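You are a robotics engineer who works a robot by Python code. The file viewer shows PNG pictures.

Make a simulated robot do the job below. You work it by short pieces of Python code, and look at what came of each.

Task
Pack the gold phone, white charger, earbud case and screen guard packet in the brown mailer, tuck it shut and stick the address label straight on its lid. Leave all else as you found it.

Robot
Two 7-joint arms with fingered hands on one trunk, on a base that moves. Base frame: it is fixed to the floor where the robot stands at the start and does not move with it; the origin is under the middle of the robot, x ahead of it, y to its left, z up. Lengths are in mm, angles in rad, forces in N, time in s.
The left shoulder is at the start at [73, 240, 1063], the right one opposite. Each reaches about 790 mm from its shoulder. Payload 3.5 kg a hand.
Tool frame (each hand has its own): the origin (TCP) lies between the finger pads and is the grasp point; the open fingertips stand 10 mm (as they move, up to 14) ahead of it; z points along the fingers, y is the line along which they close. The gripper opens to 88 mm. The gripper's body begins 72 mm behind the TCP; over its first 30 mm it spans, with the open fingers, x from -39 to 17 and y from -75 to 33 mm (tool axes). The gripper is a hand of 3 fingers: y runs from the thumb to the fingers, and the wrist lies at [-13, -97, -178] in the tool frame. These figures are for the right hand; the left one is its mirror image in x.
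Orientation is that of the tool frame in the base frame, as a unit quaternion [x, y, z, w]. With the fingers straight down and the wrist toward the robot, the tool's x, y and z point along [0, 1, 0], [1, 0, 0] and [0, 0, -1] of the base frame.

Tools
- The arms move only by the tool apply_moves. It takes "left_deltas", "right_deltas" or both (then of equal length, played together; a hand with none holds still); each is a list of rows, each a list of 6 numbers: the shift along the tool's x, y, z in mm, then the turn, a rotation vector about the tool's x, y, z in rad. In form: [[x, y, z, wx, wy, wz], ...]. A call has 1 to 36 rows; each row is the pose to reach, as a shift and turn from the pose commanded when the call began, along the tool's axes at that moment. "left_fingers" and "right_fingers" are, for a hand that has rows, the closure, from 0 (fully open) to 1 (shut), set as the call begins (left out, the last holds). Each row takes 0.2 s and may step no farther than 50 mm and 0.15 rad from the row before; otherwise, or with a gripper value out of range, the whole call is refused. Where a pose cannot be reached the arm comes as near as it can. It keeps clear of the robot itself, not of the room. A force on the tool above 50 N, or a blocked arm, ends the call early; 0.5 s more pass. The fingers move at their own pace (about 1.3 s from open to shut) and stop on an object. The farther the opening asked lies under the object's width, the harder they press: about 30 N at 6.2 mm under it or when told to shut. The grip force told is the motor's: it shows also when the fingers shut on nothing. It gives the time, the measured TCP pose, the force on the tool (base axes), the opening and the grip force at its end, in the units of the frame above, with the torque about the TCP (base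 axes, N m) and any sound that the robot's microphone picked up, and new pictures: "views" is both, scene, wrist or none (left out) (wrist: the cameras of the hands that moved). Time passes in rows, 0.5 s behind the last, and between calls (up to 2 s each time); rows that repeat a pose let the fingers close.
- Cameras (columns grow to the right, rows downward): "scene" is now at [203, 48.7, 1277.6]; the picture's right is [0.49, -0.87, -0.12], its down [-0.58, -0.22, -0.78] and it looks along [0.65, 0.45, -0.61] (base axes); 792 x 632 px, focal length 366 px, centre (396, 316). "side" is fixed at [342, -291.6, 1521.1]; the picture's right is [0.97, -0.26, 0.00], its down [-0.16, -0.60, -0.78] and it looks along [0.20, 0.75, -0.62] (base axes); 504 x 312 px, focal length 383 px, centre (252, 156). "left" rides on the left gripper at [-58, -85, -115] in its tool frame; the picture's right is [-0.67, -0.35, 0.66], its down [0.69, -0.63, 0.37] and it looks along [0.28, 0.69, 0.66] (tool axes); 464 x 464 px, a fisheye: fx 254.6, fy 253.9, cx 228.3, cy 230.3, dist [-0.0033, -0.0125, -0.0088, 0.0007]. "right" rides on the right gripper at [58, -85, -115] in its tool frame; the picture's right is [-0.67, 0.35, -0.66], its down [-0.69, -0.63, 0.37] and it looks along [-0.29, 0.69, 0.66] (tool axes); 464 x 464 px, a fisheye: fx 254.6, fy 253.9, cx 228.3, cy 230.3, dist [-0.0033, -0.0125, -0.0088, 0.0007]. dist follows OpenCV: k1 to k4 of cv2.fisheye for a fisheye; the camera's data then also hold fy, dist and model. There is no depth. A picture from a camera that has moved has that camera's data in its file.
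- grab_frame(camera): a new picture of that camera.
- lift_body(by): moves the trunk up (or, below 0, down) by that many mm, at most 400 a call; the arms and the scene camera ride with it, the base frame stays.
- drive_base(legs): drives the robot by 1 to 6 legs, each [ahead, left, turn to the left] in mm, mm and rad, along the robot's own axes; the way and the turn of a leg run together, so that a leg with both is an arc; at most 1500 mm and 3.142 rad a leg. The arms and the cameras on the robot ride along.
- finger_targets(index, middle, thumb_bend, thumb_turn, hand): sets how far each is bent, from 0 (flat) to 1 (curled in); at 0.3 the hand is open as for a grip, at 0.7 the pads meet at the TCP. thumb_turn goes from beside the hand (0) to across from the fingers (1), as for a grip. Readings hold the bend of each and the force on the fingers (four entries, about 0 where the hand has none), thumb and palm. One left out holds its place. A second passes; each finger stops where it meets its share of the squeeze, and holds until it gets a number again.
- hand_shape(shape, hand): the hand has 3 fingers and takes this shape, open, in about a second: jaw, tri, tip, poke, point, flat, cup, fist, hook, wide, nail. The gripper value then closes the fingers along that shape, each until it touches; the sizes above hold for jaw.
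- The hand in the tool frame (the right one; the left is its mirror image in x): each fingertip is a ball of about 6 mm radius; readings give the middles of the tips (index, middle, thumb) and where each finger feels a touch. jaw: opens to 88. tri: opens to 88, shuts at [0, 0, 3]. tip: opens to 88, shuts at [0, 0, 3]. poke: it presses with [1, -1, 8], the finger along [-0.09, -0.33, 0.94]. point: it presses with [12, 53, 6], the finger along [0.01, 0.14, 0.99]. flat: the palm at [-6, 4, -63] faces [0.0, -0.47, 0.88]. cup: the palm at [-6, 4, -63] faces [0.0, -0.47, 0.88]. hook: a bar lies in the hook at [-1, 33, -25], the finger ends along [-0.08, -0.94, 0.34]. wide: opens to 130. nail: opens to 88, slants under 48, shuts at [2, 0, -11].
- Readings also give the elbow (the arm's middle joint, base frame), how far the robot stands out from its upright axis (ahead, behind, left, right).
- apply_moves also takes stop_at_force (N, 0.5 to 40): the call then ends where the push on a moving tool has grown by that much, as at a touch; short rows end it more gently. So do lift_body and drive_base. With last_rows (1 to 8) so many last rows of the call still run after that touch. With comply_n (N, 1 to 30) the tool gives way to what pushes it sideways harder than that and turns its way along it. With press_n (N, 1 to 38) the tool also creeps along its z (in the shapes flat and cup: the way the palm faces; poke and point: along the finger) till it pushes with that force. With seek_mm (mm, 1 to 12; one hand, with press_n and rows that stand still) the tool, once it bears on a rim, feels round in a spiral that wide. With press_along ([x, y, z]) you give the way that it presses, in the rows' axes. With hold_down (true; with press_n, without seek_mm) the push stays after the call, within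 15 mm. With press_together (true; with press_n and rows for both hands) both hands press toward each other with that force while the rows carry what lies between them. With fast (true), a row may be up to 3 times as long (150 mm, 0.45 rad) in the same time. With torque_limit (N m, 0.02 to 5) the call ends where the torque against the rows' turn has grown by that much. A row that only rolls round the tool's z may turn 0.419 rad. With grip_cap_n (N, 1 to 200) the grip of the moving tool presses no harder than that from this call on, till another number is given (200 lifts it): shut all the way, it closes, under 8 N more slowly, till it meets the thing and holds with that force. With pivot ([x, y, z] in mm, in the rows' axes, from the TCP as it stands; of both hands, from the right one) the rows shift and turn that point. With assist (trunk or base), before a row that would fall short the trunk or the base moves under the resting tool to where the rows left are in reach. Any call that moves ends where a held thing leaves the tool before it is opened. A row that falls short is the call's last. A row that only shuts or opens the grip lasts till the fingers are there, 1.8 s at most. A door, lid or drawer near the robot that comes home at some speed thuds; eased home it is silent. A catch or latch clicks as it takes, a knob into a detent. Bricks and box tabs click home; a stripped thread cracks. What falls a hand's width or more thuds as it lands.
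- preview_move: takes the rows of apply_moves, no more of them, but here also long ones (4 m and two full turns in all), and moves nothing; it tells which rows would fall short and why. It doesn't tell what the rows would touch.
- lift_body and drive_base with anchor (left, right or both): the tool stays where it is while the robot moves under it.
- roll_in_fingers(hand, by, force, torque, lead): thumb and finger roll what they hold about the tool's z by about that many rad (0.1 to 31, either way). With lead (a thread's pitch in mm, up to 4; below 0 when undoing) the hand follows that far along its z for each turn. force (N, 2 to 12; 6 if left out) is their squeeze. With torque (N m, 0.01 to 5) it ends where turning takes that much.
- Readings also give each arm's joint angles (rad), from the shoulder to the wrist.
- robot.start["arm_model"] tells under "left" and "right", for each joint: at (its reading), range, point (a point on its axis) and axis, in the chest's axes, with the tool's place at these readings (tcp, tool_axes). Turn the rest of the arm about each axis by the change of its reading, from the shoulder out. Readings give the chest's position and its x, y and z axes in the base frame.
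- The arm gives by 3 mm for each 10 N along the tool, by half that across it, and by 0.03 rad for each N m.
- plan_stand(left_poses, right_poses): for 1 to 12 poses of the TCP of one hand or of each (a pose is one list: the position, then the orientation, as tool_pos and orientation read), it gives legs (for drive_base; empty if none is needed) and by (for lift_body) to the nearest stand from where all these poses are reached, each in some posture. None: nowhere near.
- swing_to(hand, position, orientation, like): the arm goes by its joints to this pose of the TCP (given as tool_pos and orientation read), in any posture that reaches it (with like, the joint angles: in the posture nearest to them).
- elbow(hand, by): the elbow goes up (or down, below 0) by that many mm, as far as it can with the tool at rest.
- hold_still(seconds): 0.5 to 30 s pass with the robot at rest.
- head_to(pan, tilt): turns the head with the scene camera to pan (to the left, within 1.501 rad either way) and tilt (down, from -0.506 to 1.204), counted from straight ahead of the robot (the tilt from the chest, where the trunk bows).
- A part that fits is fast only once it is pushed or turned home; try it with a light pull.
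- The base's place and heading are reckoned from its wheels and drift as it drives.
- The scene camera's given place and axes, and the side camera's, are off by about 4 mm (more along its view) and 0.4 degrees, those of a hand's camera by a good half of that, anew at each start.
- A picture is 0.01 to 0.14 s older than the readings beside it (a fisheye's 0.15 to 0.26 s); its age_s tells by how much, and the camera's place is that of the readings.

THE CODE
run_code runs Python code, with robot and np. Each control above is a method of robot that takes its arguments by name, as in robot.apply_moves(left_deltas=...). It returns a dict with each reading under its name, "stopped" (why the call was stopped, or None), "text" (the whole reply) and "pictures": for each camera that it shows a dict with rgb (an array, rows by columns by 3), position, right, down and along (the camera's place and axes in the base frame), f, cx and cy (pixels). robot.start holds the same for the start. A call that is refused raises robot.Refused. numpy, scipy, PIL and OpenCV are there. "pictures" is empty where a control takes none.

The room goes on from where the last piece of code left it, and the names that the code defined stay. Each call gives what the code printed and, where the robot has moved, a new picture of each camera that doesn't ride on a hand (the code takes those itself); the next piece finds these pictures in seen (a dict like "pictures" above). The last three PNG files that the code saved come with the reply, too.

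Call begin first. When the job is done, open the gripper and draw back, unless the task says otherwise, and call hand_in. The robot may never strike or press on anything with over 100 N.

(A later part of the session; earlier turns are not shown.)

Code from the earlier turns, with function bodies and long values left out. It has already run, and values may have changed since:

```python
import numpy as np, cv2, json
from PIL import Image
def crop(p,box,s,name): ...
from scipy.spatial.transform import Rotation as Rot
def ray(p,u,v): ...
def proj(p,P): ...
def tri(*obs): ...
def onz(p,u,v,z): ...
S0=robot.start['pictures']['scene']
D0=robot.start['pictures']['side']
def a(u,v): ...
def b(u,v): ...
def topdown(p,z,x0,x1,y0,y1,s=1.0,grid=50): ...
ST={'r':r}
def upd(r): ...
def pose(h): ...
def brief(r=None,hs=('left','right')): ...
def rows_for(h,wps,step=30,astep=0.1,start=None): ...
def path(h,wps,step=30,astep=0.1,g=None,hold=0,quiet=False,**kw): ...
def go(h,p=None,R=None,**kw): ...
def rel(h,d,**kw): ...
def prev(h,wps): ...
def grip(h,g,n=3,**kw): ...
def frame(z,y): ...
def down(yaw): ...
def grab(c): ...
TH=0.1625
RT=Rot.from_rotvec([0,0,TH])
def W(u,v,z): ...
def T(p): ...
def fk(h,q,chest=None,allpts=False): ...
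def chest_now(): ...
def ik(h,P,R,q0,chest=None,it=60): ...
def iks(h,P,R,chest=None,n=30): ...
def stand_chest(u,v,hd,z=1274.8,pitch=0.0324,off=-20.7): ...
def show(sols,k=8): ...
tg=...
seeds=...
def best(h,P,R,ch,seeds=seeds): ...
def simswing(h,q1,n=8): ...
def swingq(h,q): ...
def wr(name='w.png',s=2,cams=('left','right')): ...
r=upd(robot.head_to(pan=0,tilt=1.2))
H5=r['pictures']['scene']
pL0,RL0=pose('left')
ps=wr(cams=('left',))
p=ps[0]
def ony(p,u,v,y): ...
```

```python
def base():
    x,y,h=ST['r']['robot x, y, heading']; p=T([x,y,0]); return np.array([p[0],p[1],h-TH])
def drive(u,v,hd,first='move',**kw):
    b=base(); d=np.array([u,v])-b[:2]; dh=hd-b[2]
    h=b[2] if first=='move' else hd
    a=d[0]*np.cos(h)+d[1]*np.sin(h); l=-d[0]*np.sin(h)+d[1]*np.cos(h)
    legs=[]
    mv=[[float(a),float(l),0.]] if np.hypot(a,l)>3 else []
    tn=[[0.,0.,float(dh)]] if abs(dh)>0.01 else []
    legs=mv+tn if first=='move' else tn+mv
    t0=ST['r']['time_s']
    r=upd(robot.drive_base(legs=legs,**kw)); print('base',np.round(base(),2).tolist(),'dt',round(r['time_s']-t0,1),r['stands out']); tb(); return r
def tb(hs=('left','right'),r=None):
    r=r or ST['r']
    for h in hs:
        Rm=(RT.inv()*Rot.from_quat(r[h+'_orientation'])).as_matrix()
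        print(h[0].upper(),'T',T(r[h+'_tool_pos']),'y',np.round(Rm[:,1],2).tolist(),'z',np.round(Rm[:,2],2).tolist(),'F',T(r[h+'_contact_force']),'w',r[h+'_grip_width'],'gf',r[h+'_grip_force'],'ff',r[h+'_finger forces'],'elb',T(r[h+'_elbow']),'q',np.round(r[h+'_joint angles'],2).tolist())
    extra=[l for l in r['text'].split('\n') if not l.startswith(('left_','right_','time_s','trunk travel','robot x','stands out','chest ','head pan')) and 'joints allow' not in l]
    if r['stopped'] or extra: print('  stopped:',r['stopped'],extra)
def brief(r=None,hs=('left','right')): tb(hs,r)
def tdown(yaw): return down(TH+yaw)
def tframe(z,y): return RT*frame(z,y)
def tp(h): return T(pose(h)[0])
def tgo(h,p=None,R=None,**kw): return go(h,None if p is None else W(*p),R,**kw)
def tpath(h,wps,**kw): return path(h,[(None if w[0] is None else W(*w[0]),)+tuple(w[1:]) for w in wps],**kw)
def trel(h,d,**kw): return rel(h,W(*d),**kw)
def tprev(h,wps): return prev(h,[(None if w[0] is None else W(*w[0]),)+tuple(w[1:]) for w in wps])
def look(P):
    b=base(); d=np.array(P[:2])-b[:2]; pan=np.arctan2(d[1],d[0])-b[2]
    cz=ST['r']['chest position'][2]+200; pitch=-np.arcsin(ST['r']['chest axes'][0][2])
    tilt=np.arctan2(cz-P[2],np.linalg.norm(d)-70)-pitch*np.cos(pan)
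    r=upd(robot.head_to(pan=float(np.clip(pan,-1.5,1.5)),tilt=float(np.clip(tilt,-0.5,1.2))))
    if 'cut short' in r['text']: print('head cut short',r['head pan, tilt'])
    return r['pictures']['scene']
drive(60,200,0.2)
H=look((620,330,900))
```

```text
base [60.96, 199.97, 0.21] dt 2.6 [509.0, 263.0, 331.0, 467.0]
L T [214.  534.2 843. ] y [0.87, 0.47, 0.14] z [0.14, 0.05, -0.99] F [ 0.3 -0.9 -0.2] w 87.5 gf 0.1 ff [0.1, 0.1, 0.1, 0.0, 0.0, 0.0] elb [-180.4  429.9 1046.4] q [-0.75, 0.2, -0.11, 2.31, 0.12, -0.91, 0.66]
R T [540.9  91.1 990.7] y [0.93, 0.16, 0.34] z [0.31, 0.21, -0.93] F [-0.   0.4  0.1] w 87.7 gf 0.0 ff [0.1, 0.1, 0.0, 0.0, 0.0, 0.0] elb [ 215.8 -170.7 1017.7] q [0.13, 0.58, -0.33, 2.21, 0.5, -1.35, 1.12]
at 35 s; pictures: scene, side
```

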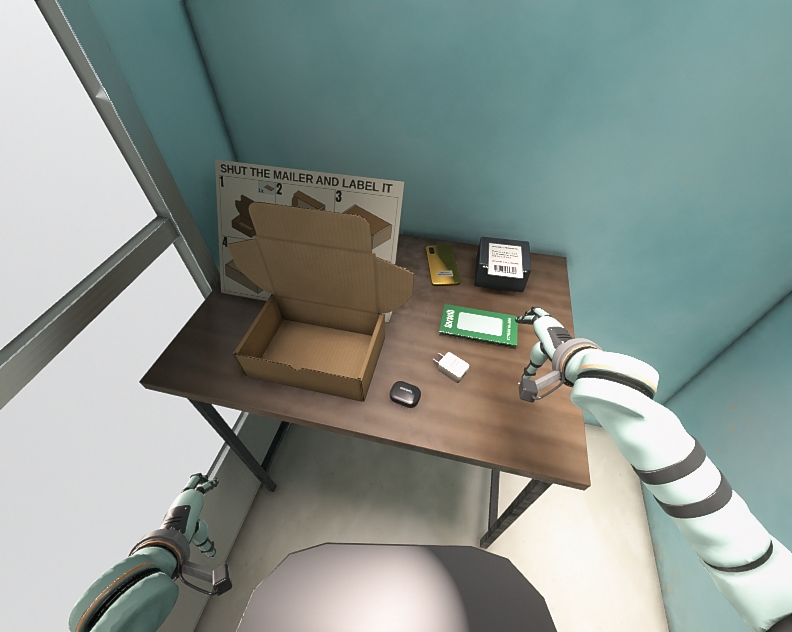

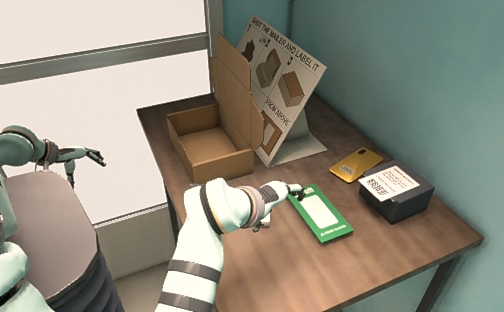

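```python
tprev('right',[((640,30,1000),tdown(0.7))])
tgo('right',(640,30,1000),tdown(0.7))
drive(130,215,0.7,anchor='right')
```

```text
every row is in reach
right fingertips at the last pose, as now bent (base frame): [[655.0, 173.0, 999.0], [666.0, 165.0, 998.0], [594.0, 95.0, 1000.0]]
R T [ 640.3   30.3 1000.5] y [0.77, 0.64, -0.0] z [-0.0, -0.0, -1.0] F [-0.2  0.5 -0.3] w 87.7 gf 0.0 ff [0.0, 0.0, 0.0, 0.0, 0.1, 0.0] elb [ 339.8 -200.  1134.9] q [0.61, 0.89, -0.42, 1.61, 1.43, -1.35, 0.36]
base [123.08, 213.6, 0.7] dt 6.1 [337.0, 265.0, 330.0, 573.0]
L T [107.6 582.3 845.2] y [0.55, 0.82, 0.14] z [0.1, 0.1, -0.99] F [-0.   0.6  0. ] w 87.5 gf 0.2 ff [0.0, 0.1, 0.1, 0.0, 0.1, 0.0] elb [-192.   310.4 1050. ] q [-0.75, 0.2, -0.11, 2.3, 0.11, -0.9, 0.66]
R T [ 638.2   28.1 1001.2] y [0.77, 0.64, 0.0] z [-0.0, 0.0, -1.0] F [ 0.1 -0.1  0.2] w 87.7 gf 0.1 ff [0.1, 0.0, 0.0, 0.0, 0.1, 0.1] elb [ 367.8 -242.1 1195.1] q [-0.72, 1.11, 0.52, 2.22, 1.38, -1.08, 0.51]
at 43 s; pictures: scene, side
```

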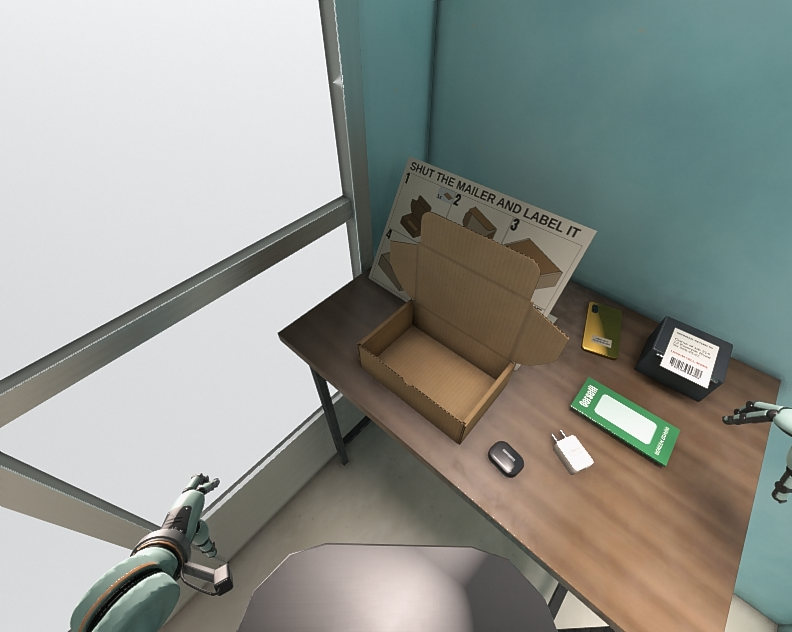

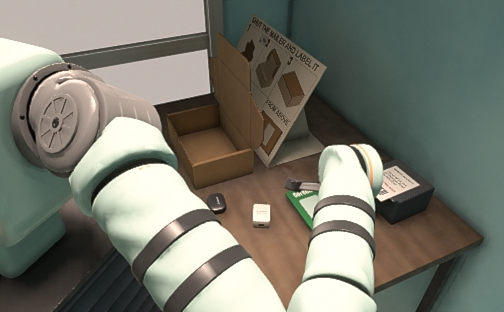

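```python
S=seen['scene']
for uv in [(440,546),(490,556),(530,582),(555,625)]: print([T(onz(S,*uv,z)) for z in (950,1000)])
print('edge',T(onz(S,279,334,858)),T(onz(S,555,572,858)),T(onz(S,781,380,858)))
def ttop(p,z,u0,u1,v0,v1,s=2.0,grid=50):
    q=dict(p); 
    for k in ('position','right','down','along'): q[k]=T(p[k])
    return topdown(q,z,u0,u1,v0,v1,s,grid)
Image.fromarray(np.hstack([ttop(S0,866,420,1000,20,400,2),ttop(S,866,420,1000,20,400,2)])).save('a.png')
ch=stand_chest(160,230,1.15,1225,0.08,-8)
for nm,P,yaw in tg:
    s=best('right',W(*P),down(TH+yaw),ch,[ST['r']['right_joint angles']]+seeds)
    print('   ',nm,None if s is None else (np.round(s[0],2).tolist(),T(s[1][3]),round(s[2],2)))
```

```text
[array([292.9, 285. , 950. ]), array([ 283.4,  283.5, 1000. ])]
[array([325. , 232.3, 950. ]), array([ 312.5,  235.7, 1000. ])]
[array([333.7, 182.8, 950. ]), array([ 320.4,  190.9, 1000. ])]
[array([316.6, 143.3, 950. ]), array([ 304.9,  155. , 1000. ])]
edge [398.3 791.7 858. ] [391.9 147.  858. ] [980. -50. 858.]
    phone ([0.04, 1.32, -0.2, 0.91, -1.32, 1.37, 1.15], array([ 669.6,   65.9, 1141.2]), np.float64(0.88))
    phoneU ([-0.26, 1.06, 0.81, 1.45, 2.15, -1.86, -0.35], array([ 621.9,    2.8, 1099. ]), np.float64(0.71))
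    box ([0.09, -0.11, -0.21, 2.11, 0.13, -2.4, 1.94], array([369.5, 202.7, 923.9]), np.float64(0.29))
    boxU None
    pack ([-1.01, 1.12, 0.22, 2.36, 0.58, -1.4, 2.21], array([ 549.6, -104.4, 1184.3]), np.float64(0.15))
    chg None
    ear None
at 43 s; pictures: a.png
```

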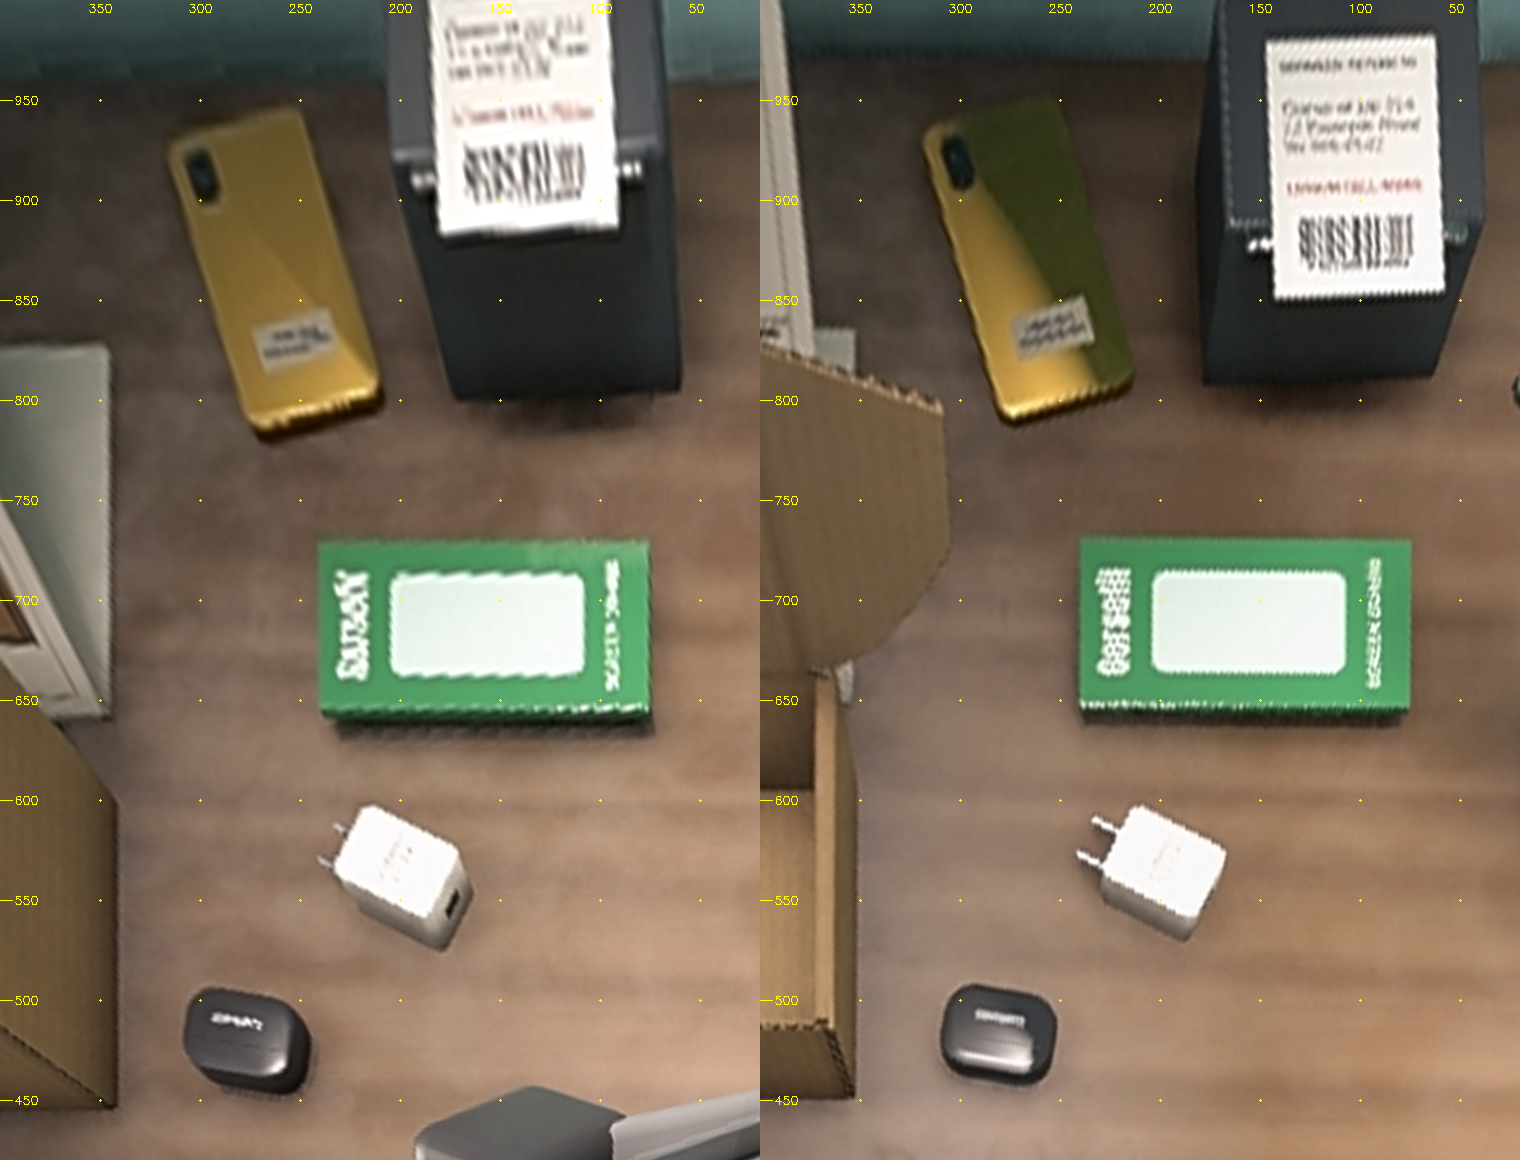

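```python
def vline(*obs):
    A=[];b=[]
    for p,u,v in obs:
        o,d=ray(p,u,v); n=np.array([-d[1],d[0]]);n/=np.linalg.norm(n);A.append(n);b.append(n@o[:2])
    x=np.linalg.lstsq(np.array(A),np.array(b),rcond=None)[0]; return T([x[0],x[1],0])
print('left corner',vline((S,433,100),(S0,174,100),(D0,291,15)))
print('floor back',T(onz(H5,440,222,0)),T(onz(H5,487,215,0)))
tgo('right',(700,50,1010),tdown(1.3))
drive(152,230,1.15,anchor='right')
H=look((750,280,880))
```

```text
left corner [969.9 845.1   0. ]
floor back [ 993.2 -369.6    0. ] [ 995.1 -594.5    0. ]
R T [ 700.4   50.5 1009.8] y [0.27, 0.96, -0.0] z [-0.0, 0.0, -1.0] F [-0.9 -0.7  0.4] w 87.7 gf 0.0 ff [0.0, 0.0, 0.1, 0.0, 0.0, 0.0] elb [ 452.9 -209.1 1203.2] q [-0.37, 1.29, 0.32, 1.78, 2.06, -1.2, -0.38]
base [156.92, 229.03, 1.15] dt 5.1 [278.0, 314.0, 330.0, 656.0]
L T [-21.3 553.7 843.6] y [0.14, 0.98, 0.14] z [0.04, 0.14, -0.99] F [ 0.3 -0.1 -0.5] w 87.5 gf 0.1 ff [0.0, 0.1, 0.0, 0.1, 0.1, 0.0] elb [-171.7  176.3 1048.1] q [-0.74, 0.2, -0.11, 2.3, 0.12, -0.91, 0.66]
R T [ 699.9   48.4 1011. ] y [0.27, 0.96, 0.0] z [0.0, -0.0, -1.0] F [-0.7  0.  -0.2] w 87.7 gf 0.2 ff [0.1, 0.1, 0.1, 0.0, 0.1, 0.0] elb [ 422.2 -154.  1215.1] q [-1.15, 0.67, 0.97, 1.96, 2.16, -1.29, -0.6]
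at 52 s; pictures: scene, side
```

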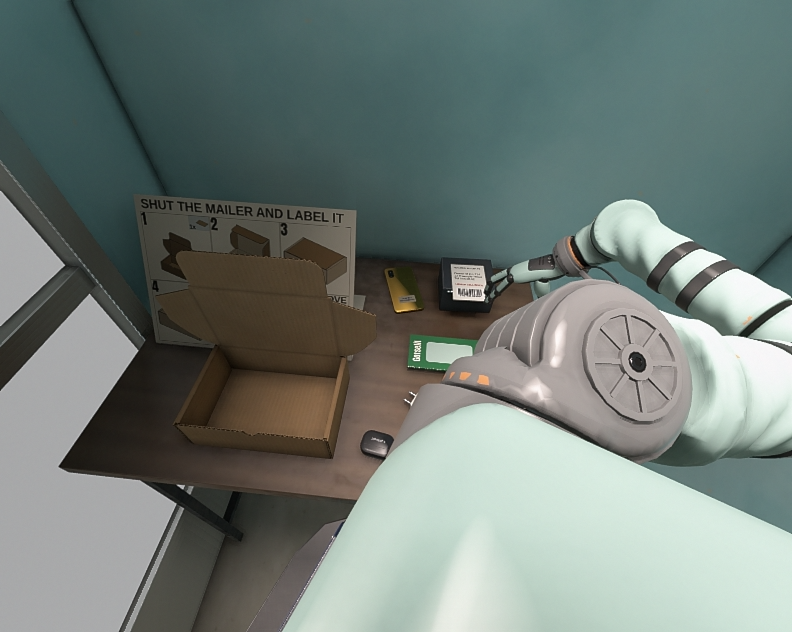

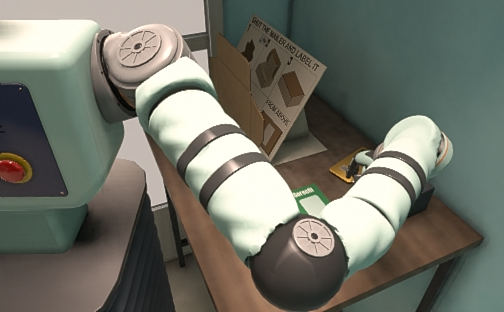

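```python
tgo('right',(730,130,1020),tdown(1.6))
Pa=grab('right')
r=upd(robot.lift_body(by=-60,anchor='right')); tb(); print(r['chest position'],r['chest axes'])
tprev('right',[((800,220,990),tdown(1.87)),((865,265,940),tdown(1.87)),((865,265,868),tdown(1.87))])
tgo('right',(800,220,990),tdown(1.87))
Pb=grab('right')
def two(p,q,name='w.png',s=2):
    im=np.hstack([p['rgb'],q['rgb']]); Image.fromarray(im).resize((int(im.shape[1]*s),int(im.shape[0]*s)),Image.LANCZOS).save(name)
two(Pa,Pb)
```

```text
R T [ 731.4  129.4 1018.2] y [-0.03, 1.0, -0.0] z [-0.0, -0.0, -1.0] F [ 0.1 -0.6 -0.3] w 87.7 gf 0.0 ff [0.0, 0.0, 0.0, 0.0, 0.0, 0.0] elb [ 501.5 -116.8 1177.2] q [-0.86, 0.86, 0.93, 1.88, 2.21, -1.56, -0.52]
L T [-21.9 553.3 784.4] y [0.14, 0.98, 0.14] z [0.04, 0.14, -0.99] F [0.1 0.1 0. ] w 87.5 gf 0.0 ff [0.0, 0.0, 0.0, 0.1, 0.0, 0.0] elb [-141.6  166.9  995.2] q [-0.76, 0.08, -0.05, 2.31, 0.18, -0.85, 0.48]
R T [ 731.1  129.4 1018.7] y [-0.03, 1.0, -0.0] z [-0.0, -0.0, -1.0] F [-1.   0.1  0. ] w 87.7 gf 0.0 ff [0.0, 0.0, 0.0, 0.0, 0.1, 0.0] elb [ 504.7 -119.7 1156.5] q [-0.95, 0.9, 1.1, 1.92, 2.37, -1.62, -0.46]
[116.1, 242.9, 1218.1] [[0.2593, 0.9633, -0.0695], [-0.9656, 0.26, 0.0012], [0.0193, 0.0668, 0.9976]]
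every row is in reach
right fingertips at the last pose, as now bent (base frame): [[785.0, 444.0, 867.0], [797.0, 451.0, 866.0], [833.0, 358.0, 868.0]]
R T [799.9 222.7 991.1] y [-0.29, 0.96, 0.0] z [0.0, 0.0, -1.0] F [-0.1  0.  -0.4] w 87.7 gf 0.2 ff [0.1, 0.0, 0.0, 0.0, 0.0, 0.1] elb [ 607.1  -31.3 1139.3] q [-0.52, 1.17, 0.74, 1.56, 2.38, -1.72, -0.61]
at 57 s; pictures: scene, side, w.png
```

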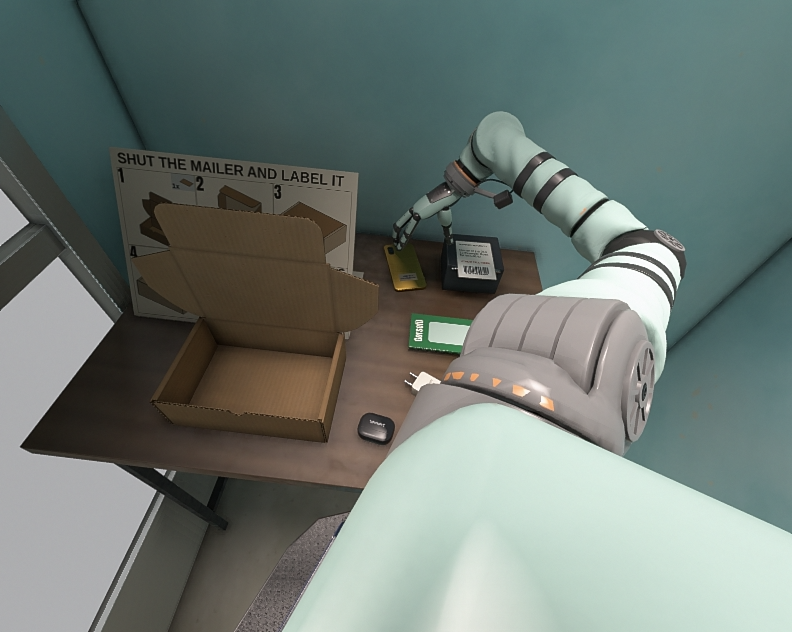

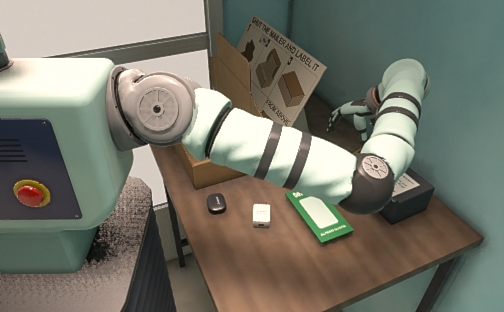

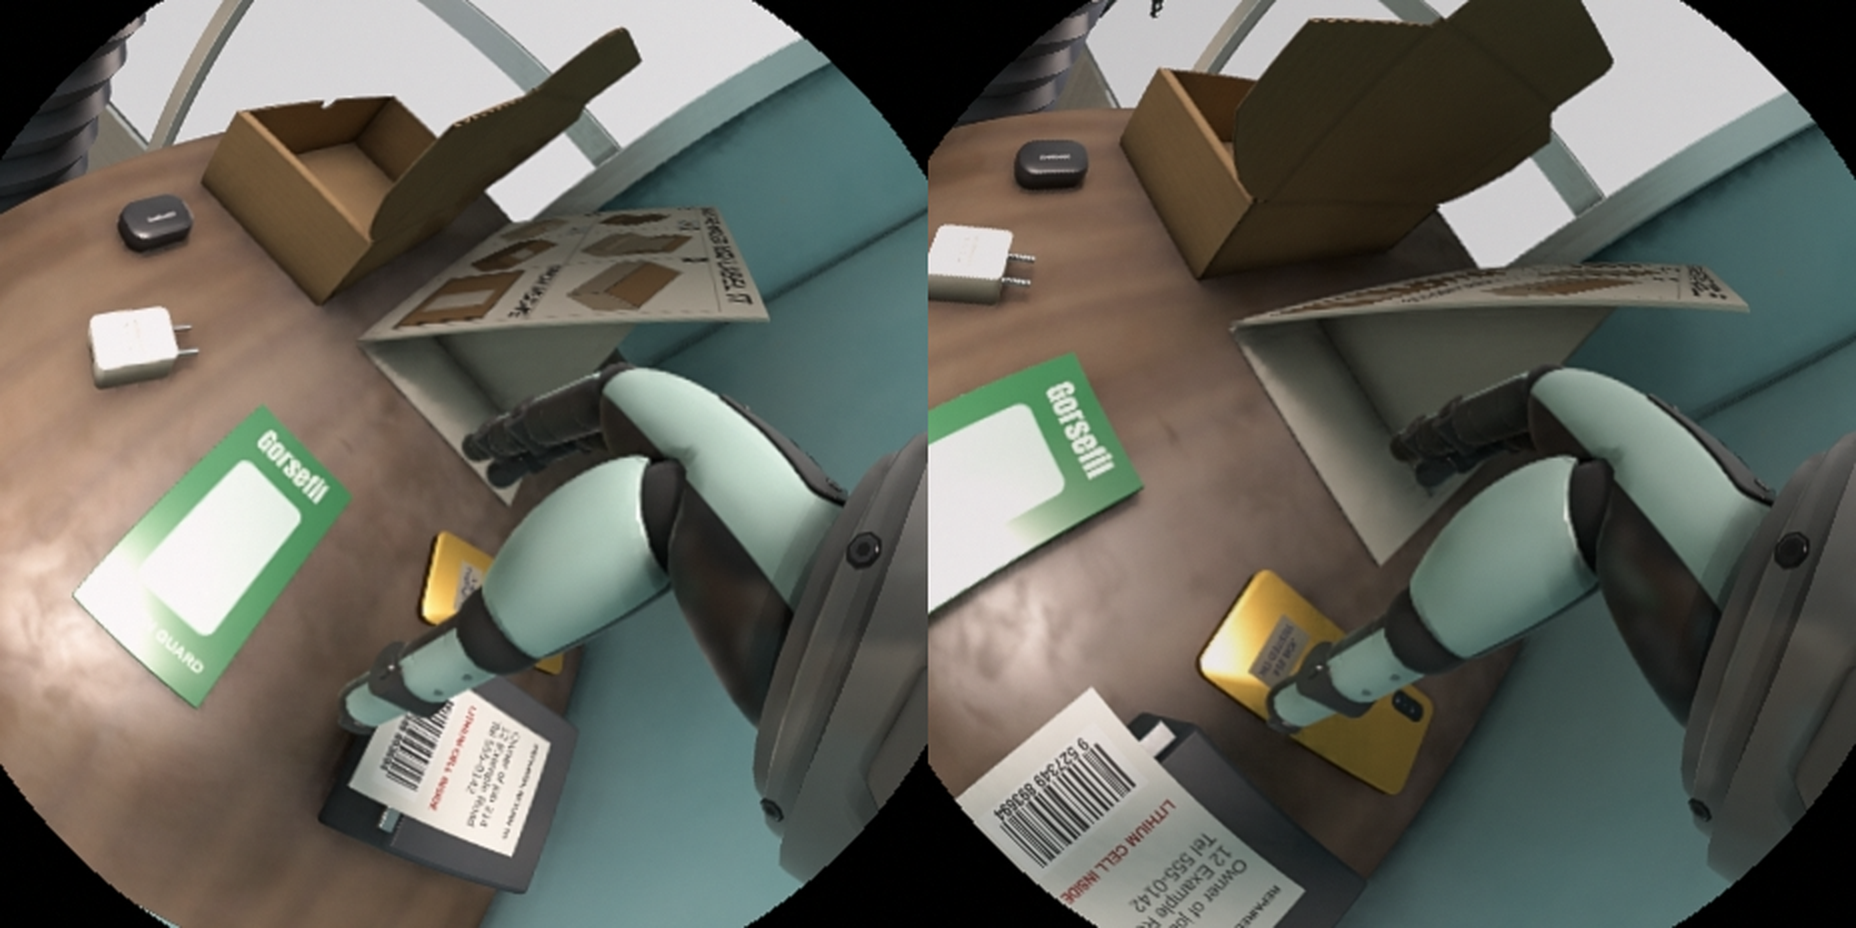

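```python
def plane_view(p,o,ax,ay,w,h,s=2):
    o=np.array(o,float);ax=np.array(ax,float);ay=np.array(ay,float)
    I,J=np.meshgrid(np.arange(0,h,1/s),np.arange(0,w,1/s),indexing='ij')
    P=o+J[...,None]*ax+I[...,None]*ay
    uv=proj(p,RT.apply(P.reshape(-1,3)).reshape(P.shape)).astype(np.float32)
    return cv2.remap(p['rgb'],uv[...,0],uv[...,1],cv2.INTER_CUBIC)
cb=np.array([653,355,857.]);ct=np.array([806,359,1114.]);ay=(cb-ct)/np.linalg.norm(cb-ct);ay[1]=0
Image.fromarray(np.vstack([plane_view(q,ct+[0,450,0],[0,-1,0],ay,460,305,2.2) for q in (Pa,seen['scene'])])).save('a.png')
S=seen['scene']
Image.fromarray(np.hstack([ttop(q,866,760,980,170,350,3,25) for q in (Pb,S,S0)])).save('b.png')
for nm,(p,q) in {'label FL':((1092-928,688),None),'card foot':((1379-928,565),(510,502)),'packet':((1142-928,487),(353,495)),'packet2':((1075-928,353),(263,405)),'card BR':((1231-928,328),(359,341)),'box BR':((1199-928,277),(320,302)),'boxFRtop':((1161-928,68),(241,111))}.items():
    if q: P,e=tri((Pb,p[0]/2-.25,p[1]/2-.25),(Pa,q[0]/2-.25,q[1]/2-.25)); print(nm,T(P),round(e,1))
```

```text
card foot [849.8 348.2 856. ] 2.0
packet [731.7 229.6 869.5] 1.2
packet2 [649.7 231.7 868.1] 0.1
card BR [660.4 349.6 856.3] 0.8
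box BR [615.3 347.2 857.4] 0.4
boxFRtop [463.1 343.9 935.5] 0.2
at 57 s; pictures: a.png, b.png
```

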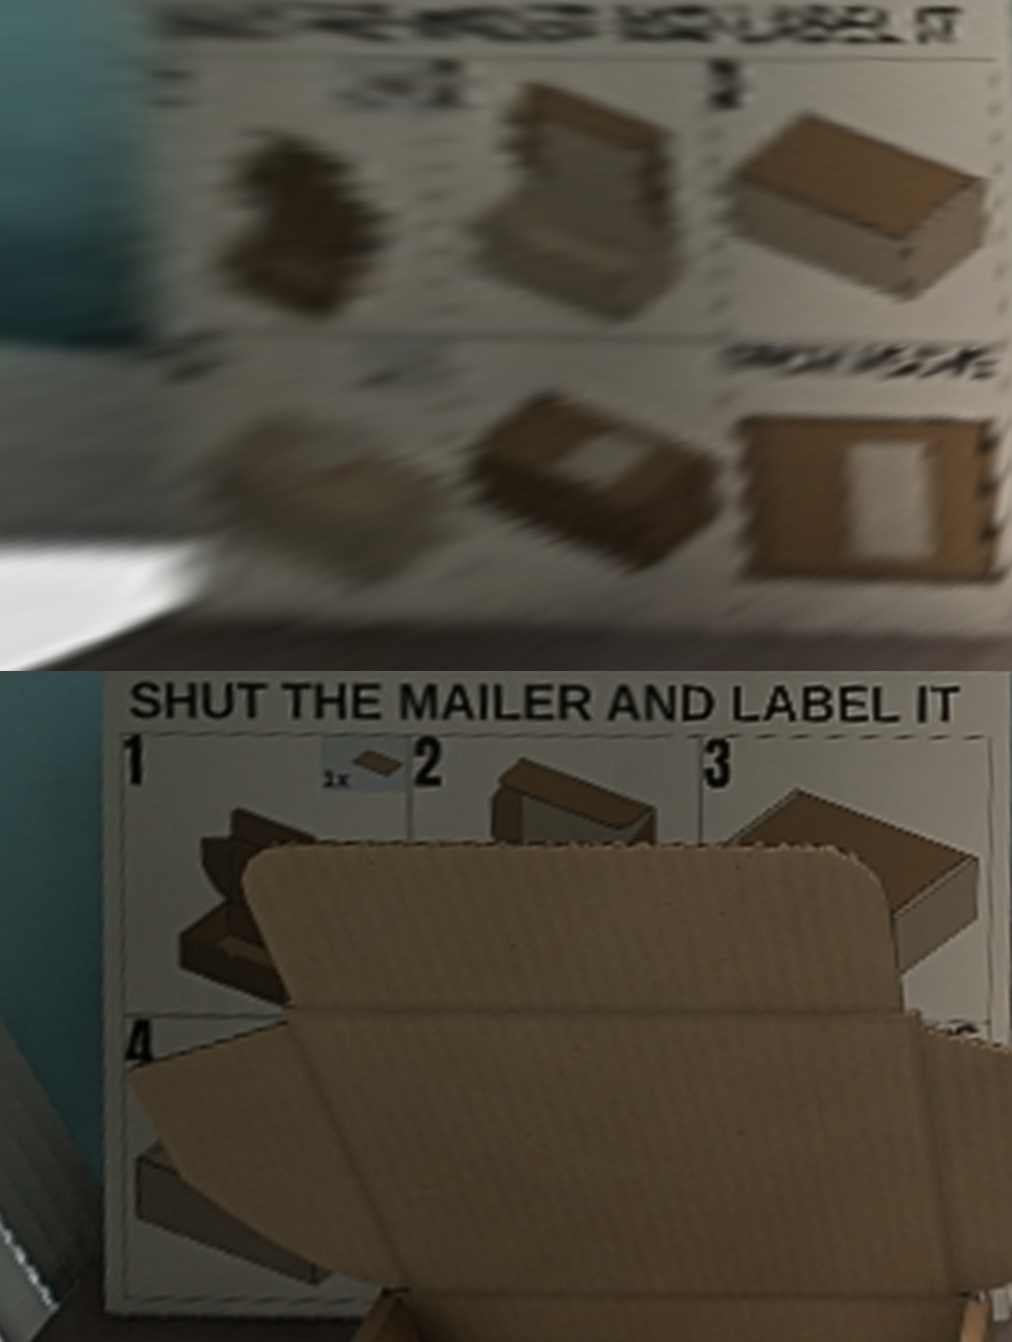

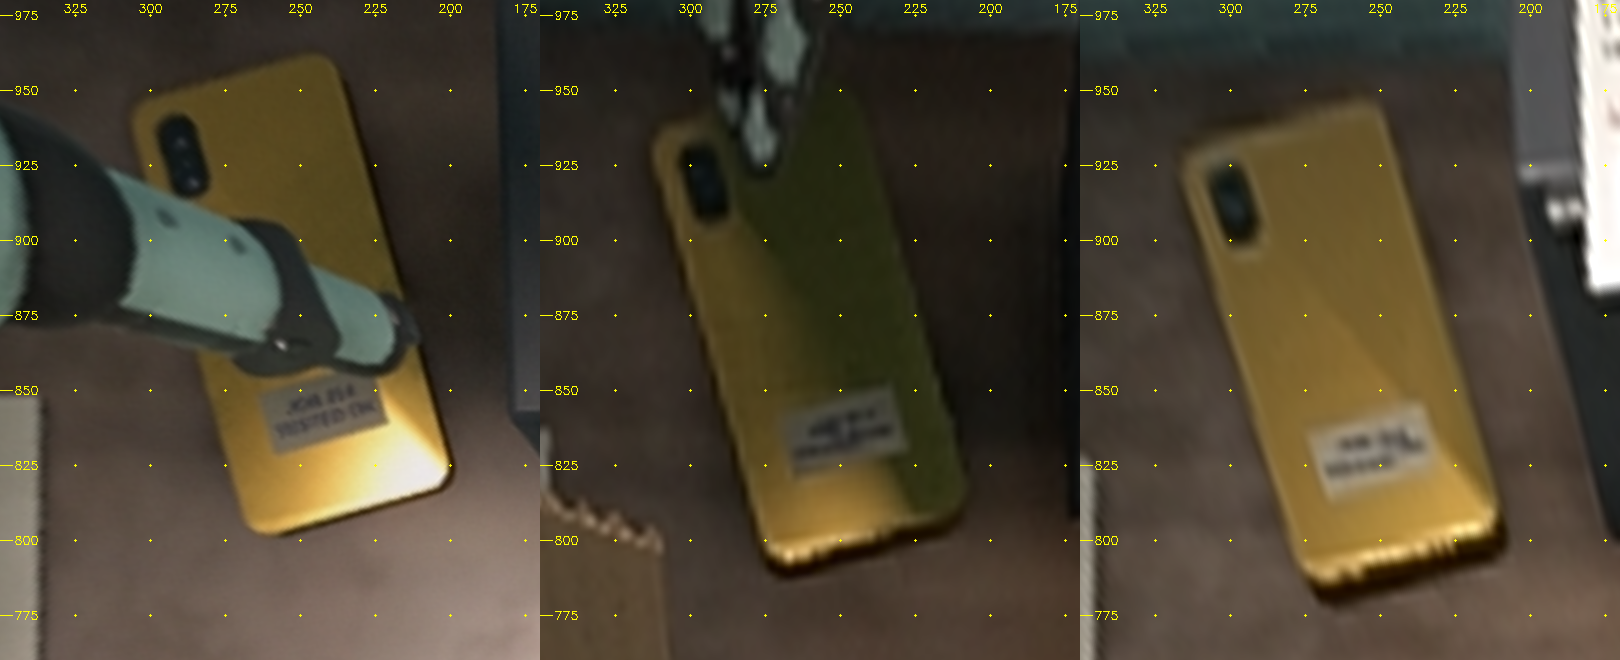

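```python
def tips(h):
    r=ST['r'];p,R=pose(h);return np.array([T(p+R.apply(t)) for t in r[h+'_fingertips']])
def mark(p,pts,s=2,col=(255,0,0),rad=None,im=None):
    if im is None: im=cv2.resize(p['rgb'],None,fx=s,fy=s,interpolation=cv2.INTER_CUBIC)
    for P in pts:
        uv=proj(p,W(*P)); c=(int(round((uv[0]+.5)*s)),int(round((uv[1]+.5)*s)))
        cv2.circle(im,c,2,col,-1)
        if rad: cv2.circle(im,c,int(rad/np.linalg.norm(W(*P)-p['position'])*p['f']*s),col,1)
    return im
YP=np.radians(105.7)
tgo('right',(872,250,915),tdown(YP),step=20)
Pc=grab('right')
im=mark(Pc,tips('right'),rad=6)
Image.fromarray(im).save('a.png')
Image.fromarray(np.hstack([ttop(q,865,760,980,170,350,3,25) for q in (Pb,Pc)])).save('b.png')
print(tips('right'))
```

```text
R T [871.5 246.7 914.6] y [-0.27, 0.96, 0.0] z [-0.0, 0.0, -1.0] F [-0.7 -0.9 -0.7] w 87.7 gf 0.1 ff [0.0, 0.1, 0.0, 0.1, 0.0, 0.0] elb [ 642.4   47.4 1107.2] q [-0.08, 1.16, 0.41, 1.05, 2.27, -1.75, -0.86]
[[852.5 292.6 913.6]
 [866.7 297.1 912.2]
 [885.3 198.9 913.5]]
at 59 s; pictures: scene, side, a.png, b.png
```

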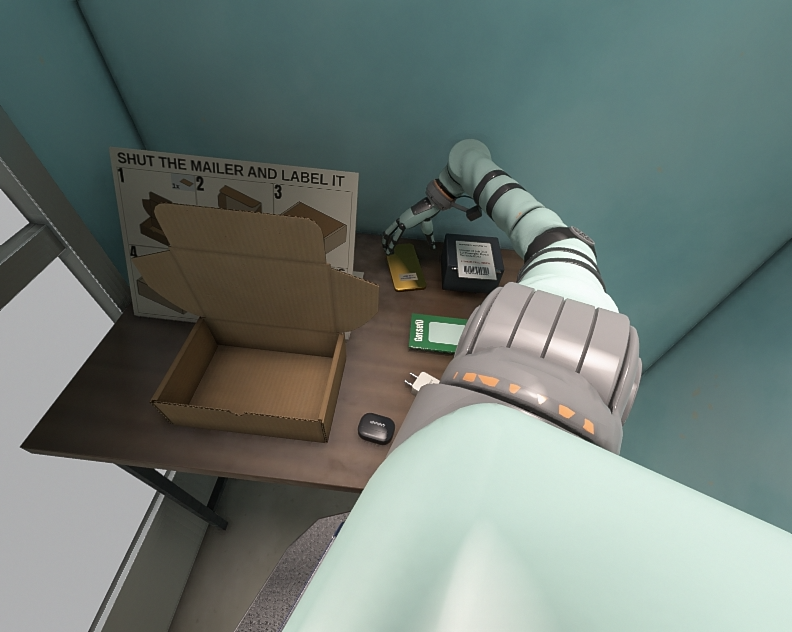

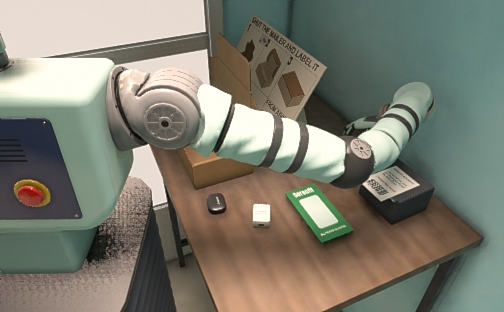

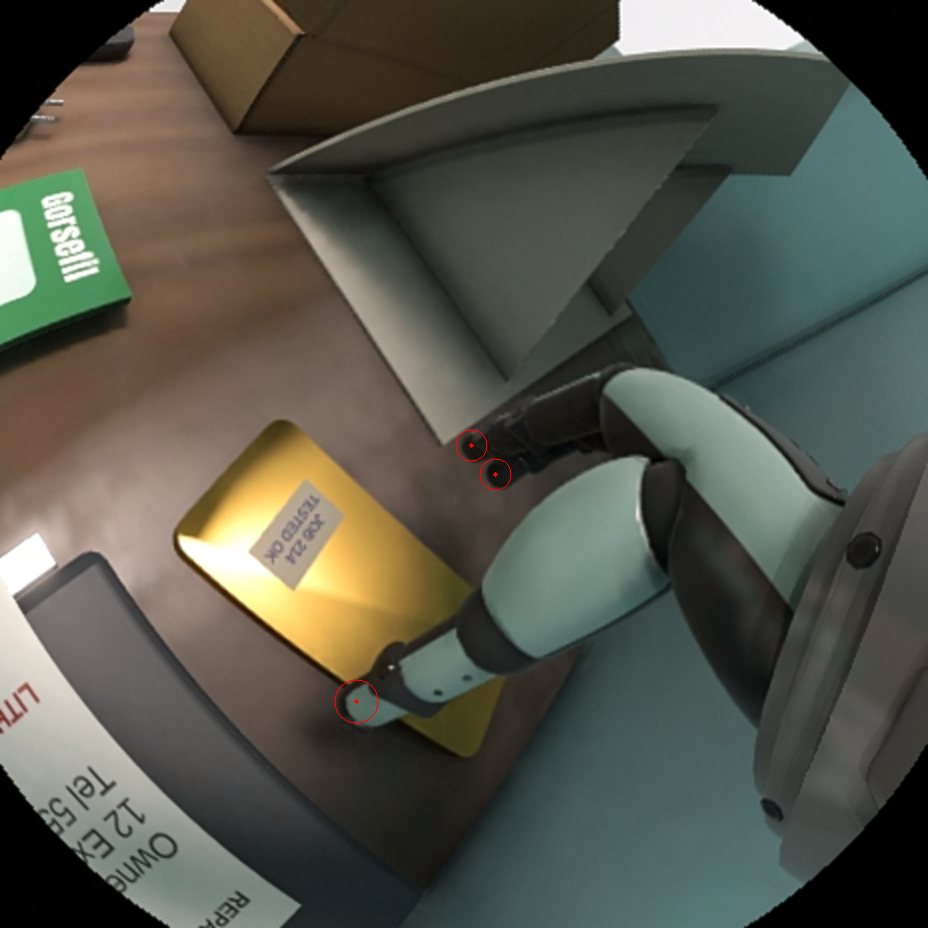

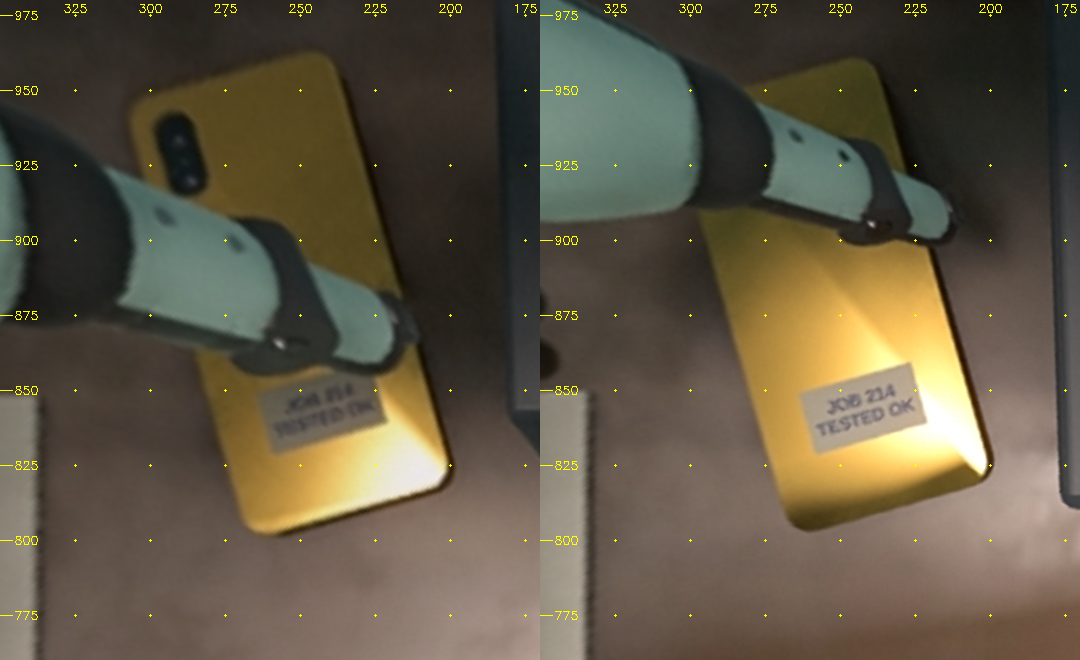

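```python
tgo('right',(879,252,880),tdown(YP),step=12,g=0.06,hold=2)
print(ST['r']['right_fingertips'])
tgo('right',(879,252,876),tdown(YP),step=12)
Pd=grab('right'); Image.fromarray(mark(Pd,tips('right'),rad=6)).save('a.png'); print(tips('right'))
```

```text
R T [878.6 254.4 879. ] y [-0.27, 0.96, -0.01] z [0.0, -0.01, -1.0] F [-0.3  0.   0.6] w 82.7 gf 0.2 ff [0.0, 0.0, 0.0, 0.1, 0.1, 0.0] elb [ 645.4   67.8 1090.2] q [0.02, 1.11, 0.35, 0.93, 2.19, -1.72, -0.95]
[[5.6, 46.1, 2.8], [-9.0, 47.1, 3.3], [1.1, -47.9, 1.8]]
R T [879.7 251.5 876.5] y [-0.26, 0.96, 0.01] z [-0.0, 0.01, -1.0] F [-0.4 -0.   0.3] w 82.8 gf 0.1 ff [0.0, 0.1, 0.0, 0.0, 0.0, 0.1] elb [ 646.9   66.1 1088.7] q [0.02, 1.1, 0.36, 0.92, 2.19, -1.72, -0.96]
[[862.1 294.5 874. ]
 [875.9 299.3 873.5]
 [891.2 205.  874.4]]
at 61 s; pictures: scene, side, a.png
```

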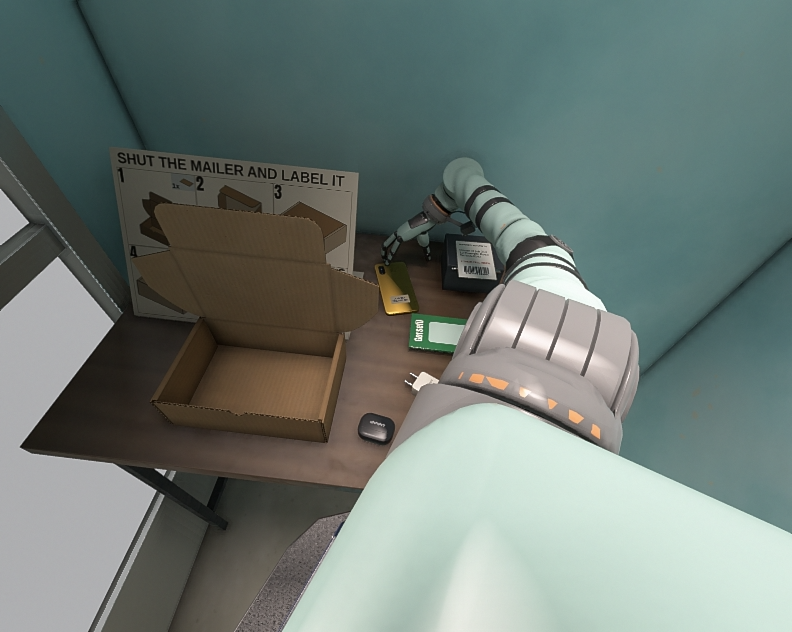

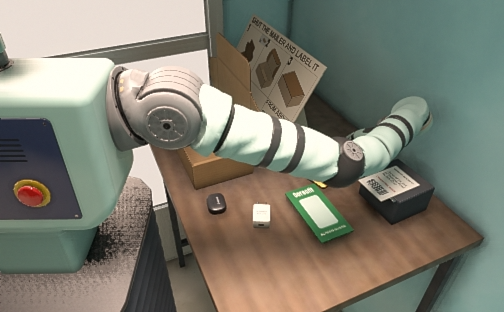

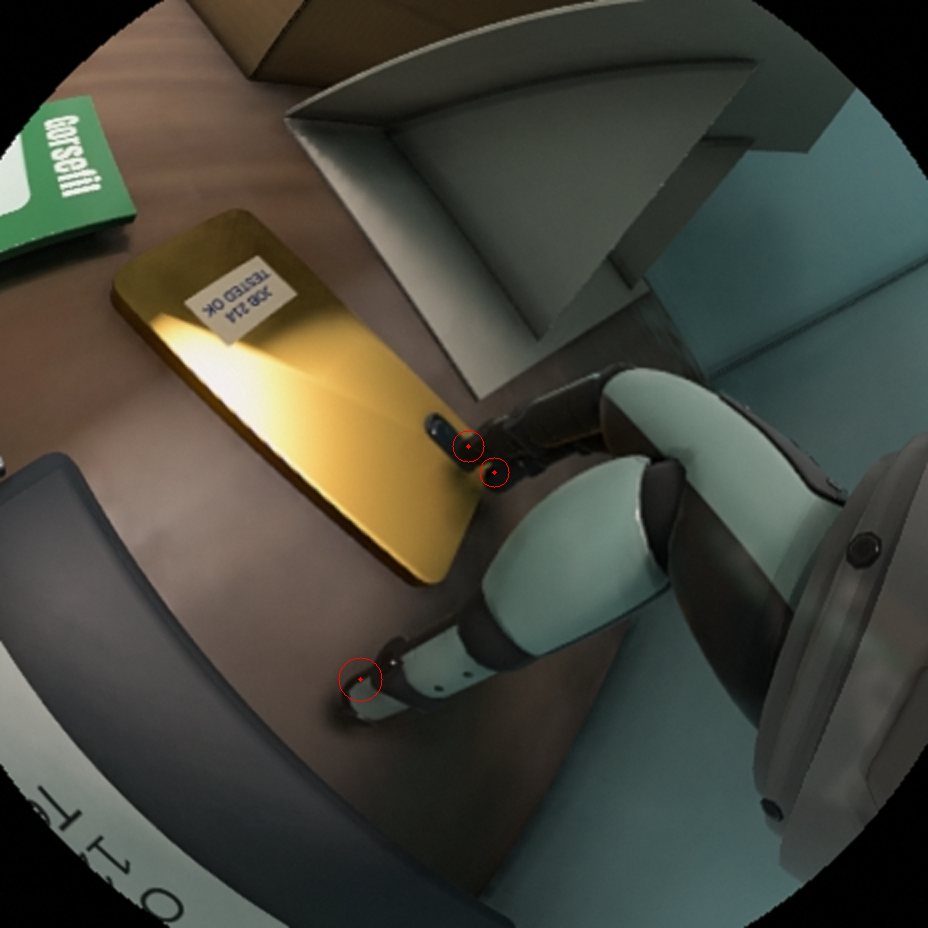

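```python
print(ST['r']['text'])
tgo('right',(850,255,915),tdown(YP),step=15)
Pe=grab('right')
r=upd(robot.hold_still(seconds=2)); tb(('right',))
Pf=grab('right')
Image.fromarray(np.hstack([ttop(q,865.5,700,940,190,370,3,25) for q in (Pd,Pe,Pf)])).save('b.png')
```

```text
time_s: 61.1
left_tool_pos: [-111.5, 542.9, 784.0]
left_orientation: [-0.01, 0.997, 0.071, 0.011]
left_contact_force: [-0.7, -0.4, -0.4]
left_ft_torque: [-0.03, 0.02, -0.02]
left_grip_width: 87.5
left_grip_force: 0.1
left_shape: jaw
left_bend: [0.3, 0.3, 0.3, 0.97]
left_finger forces: [0.0, 0.0, 0.1, 0.0, 0.0, 0.1]
left_fingertips: [[-4.9, 49.5, 1.8], [8.8, 49.9, 3.2], [-0.4, -50.2, 1.1]]
left_joint angles: [-0.761, 0.084, -0.052, 2.311, 0.176, -0.853, 0.483]
left_elbow: [-168.4, 138.7, 991.7]
right_tool_pos: [827.4, 390.5, 876.5]
right_orientation: [-0.213, 0.977, 0.003, 0.0]
right_contact_force: [-0.4, -0.1, 0.3]
right_ft_torque: [-0.01, -0.04, 0.04]
right_grip_width: 82.8
right_grip_force: 0.1
right_shape: jaw
right_bend: [0.32, 0.32, 0.32, 0.98]
right_finger forces: [0.0, 0.1, 0.0, 0.0, 0.0, 0.1]
right_fingertips: [[5.6, 46.1, 2.8], [-9.0, 47.1, 3.3], [1.1, -47.9, 1.8]]
right_joint angles: [0.021, 1.103, 0.363, 0.918, 2.194, -1.719, -0.963]
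right_elbow: [627.7, 169.9, 1088.7]
right joints allow a turn about the tool's z of: [3.84, -0.524]
trunk travel left (down, up): [-291.0, 163.0]
robot x, y, heading: [117.8, 251.4, 1.308]
stands out: [376.0, 251.0, 329.0, 781.0]
chest position: [117.1, 243.7, 1218.6]
chest axes: [[0.2592, 0.9633, -0.0699], [-0.9656, 0.26, 0.0017], [0.0198, 0.0671, 0.9976]]
head pan, tilt: [-1.061, 0.836]
R T [850.  253.5 914.4] y [-0.27, 0.96, -0.01] z [0.0, -0.01, -1.0] F [-0.1 -0.1  0.5] w 82.8 gf 0.0 ff [0.0, 0.0, 0.0, 0.0, 0.0, 0.0] elb [ 634.5   27.8 1103.4] q [-0.17, 1.14, 0.44, 1.22, 2.24, -1.68, -0.79]
R T [849.8 253.7 915.6] y [-0.27, 0.96, -0.01] z [0.0, -0.01, -1.0] F [-0.3  0.2  0.2] w 82.8 gf 0.0 ff [0.0, 0.0, 0.0, 0.1, 0.0, 0.1] elb [ 634.5   27.8 1103.4] q [-0.17, 1.14, 0.44, 1.22, 2.24, -1.68, -0.79]
at 64 s; pictures: scene, side, b.png
```

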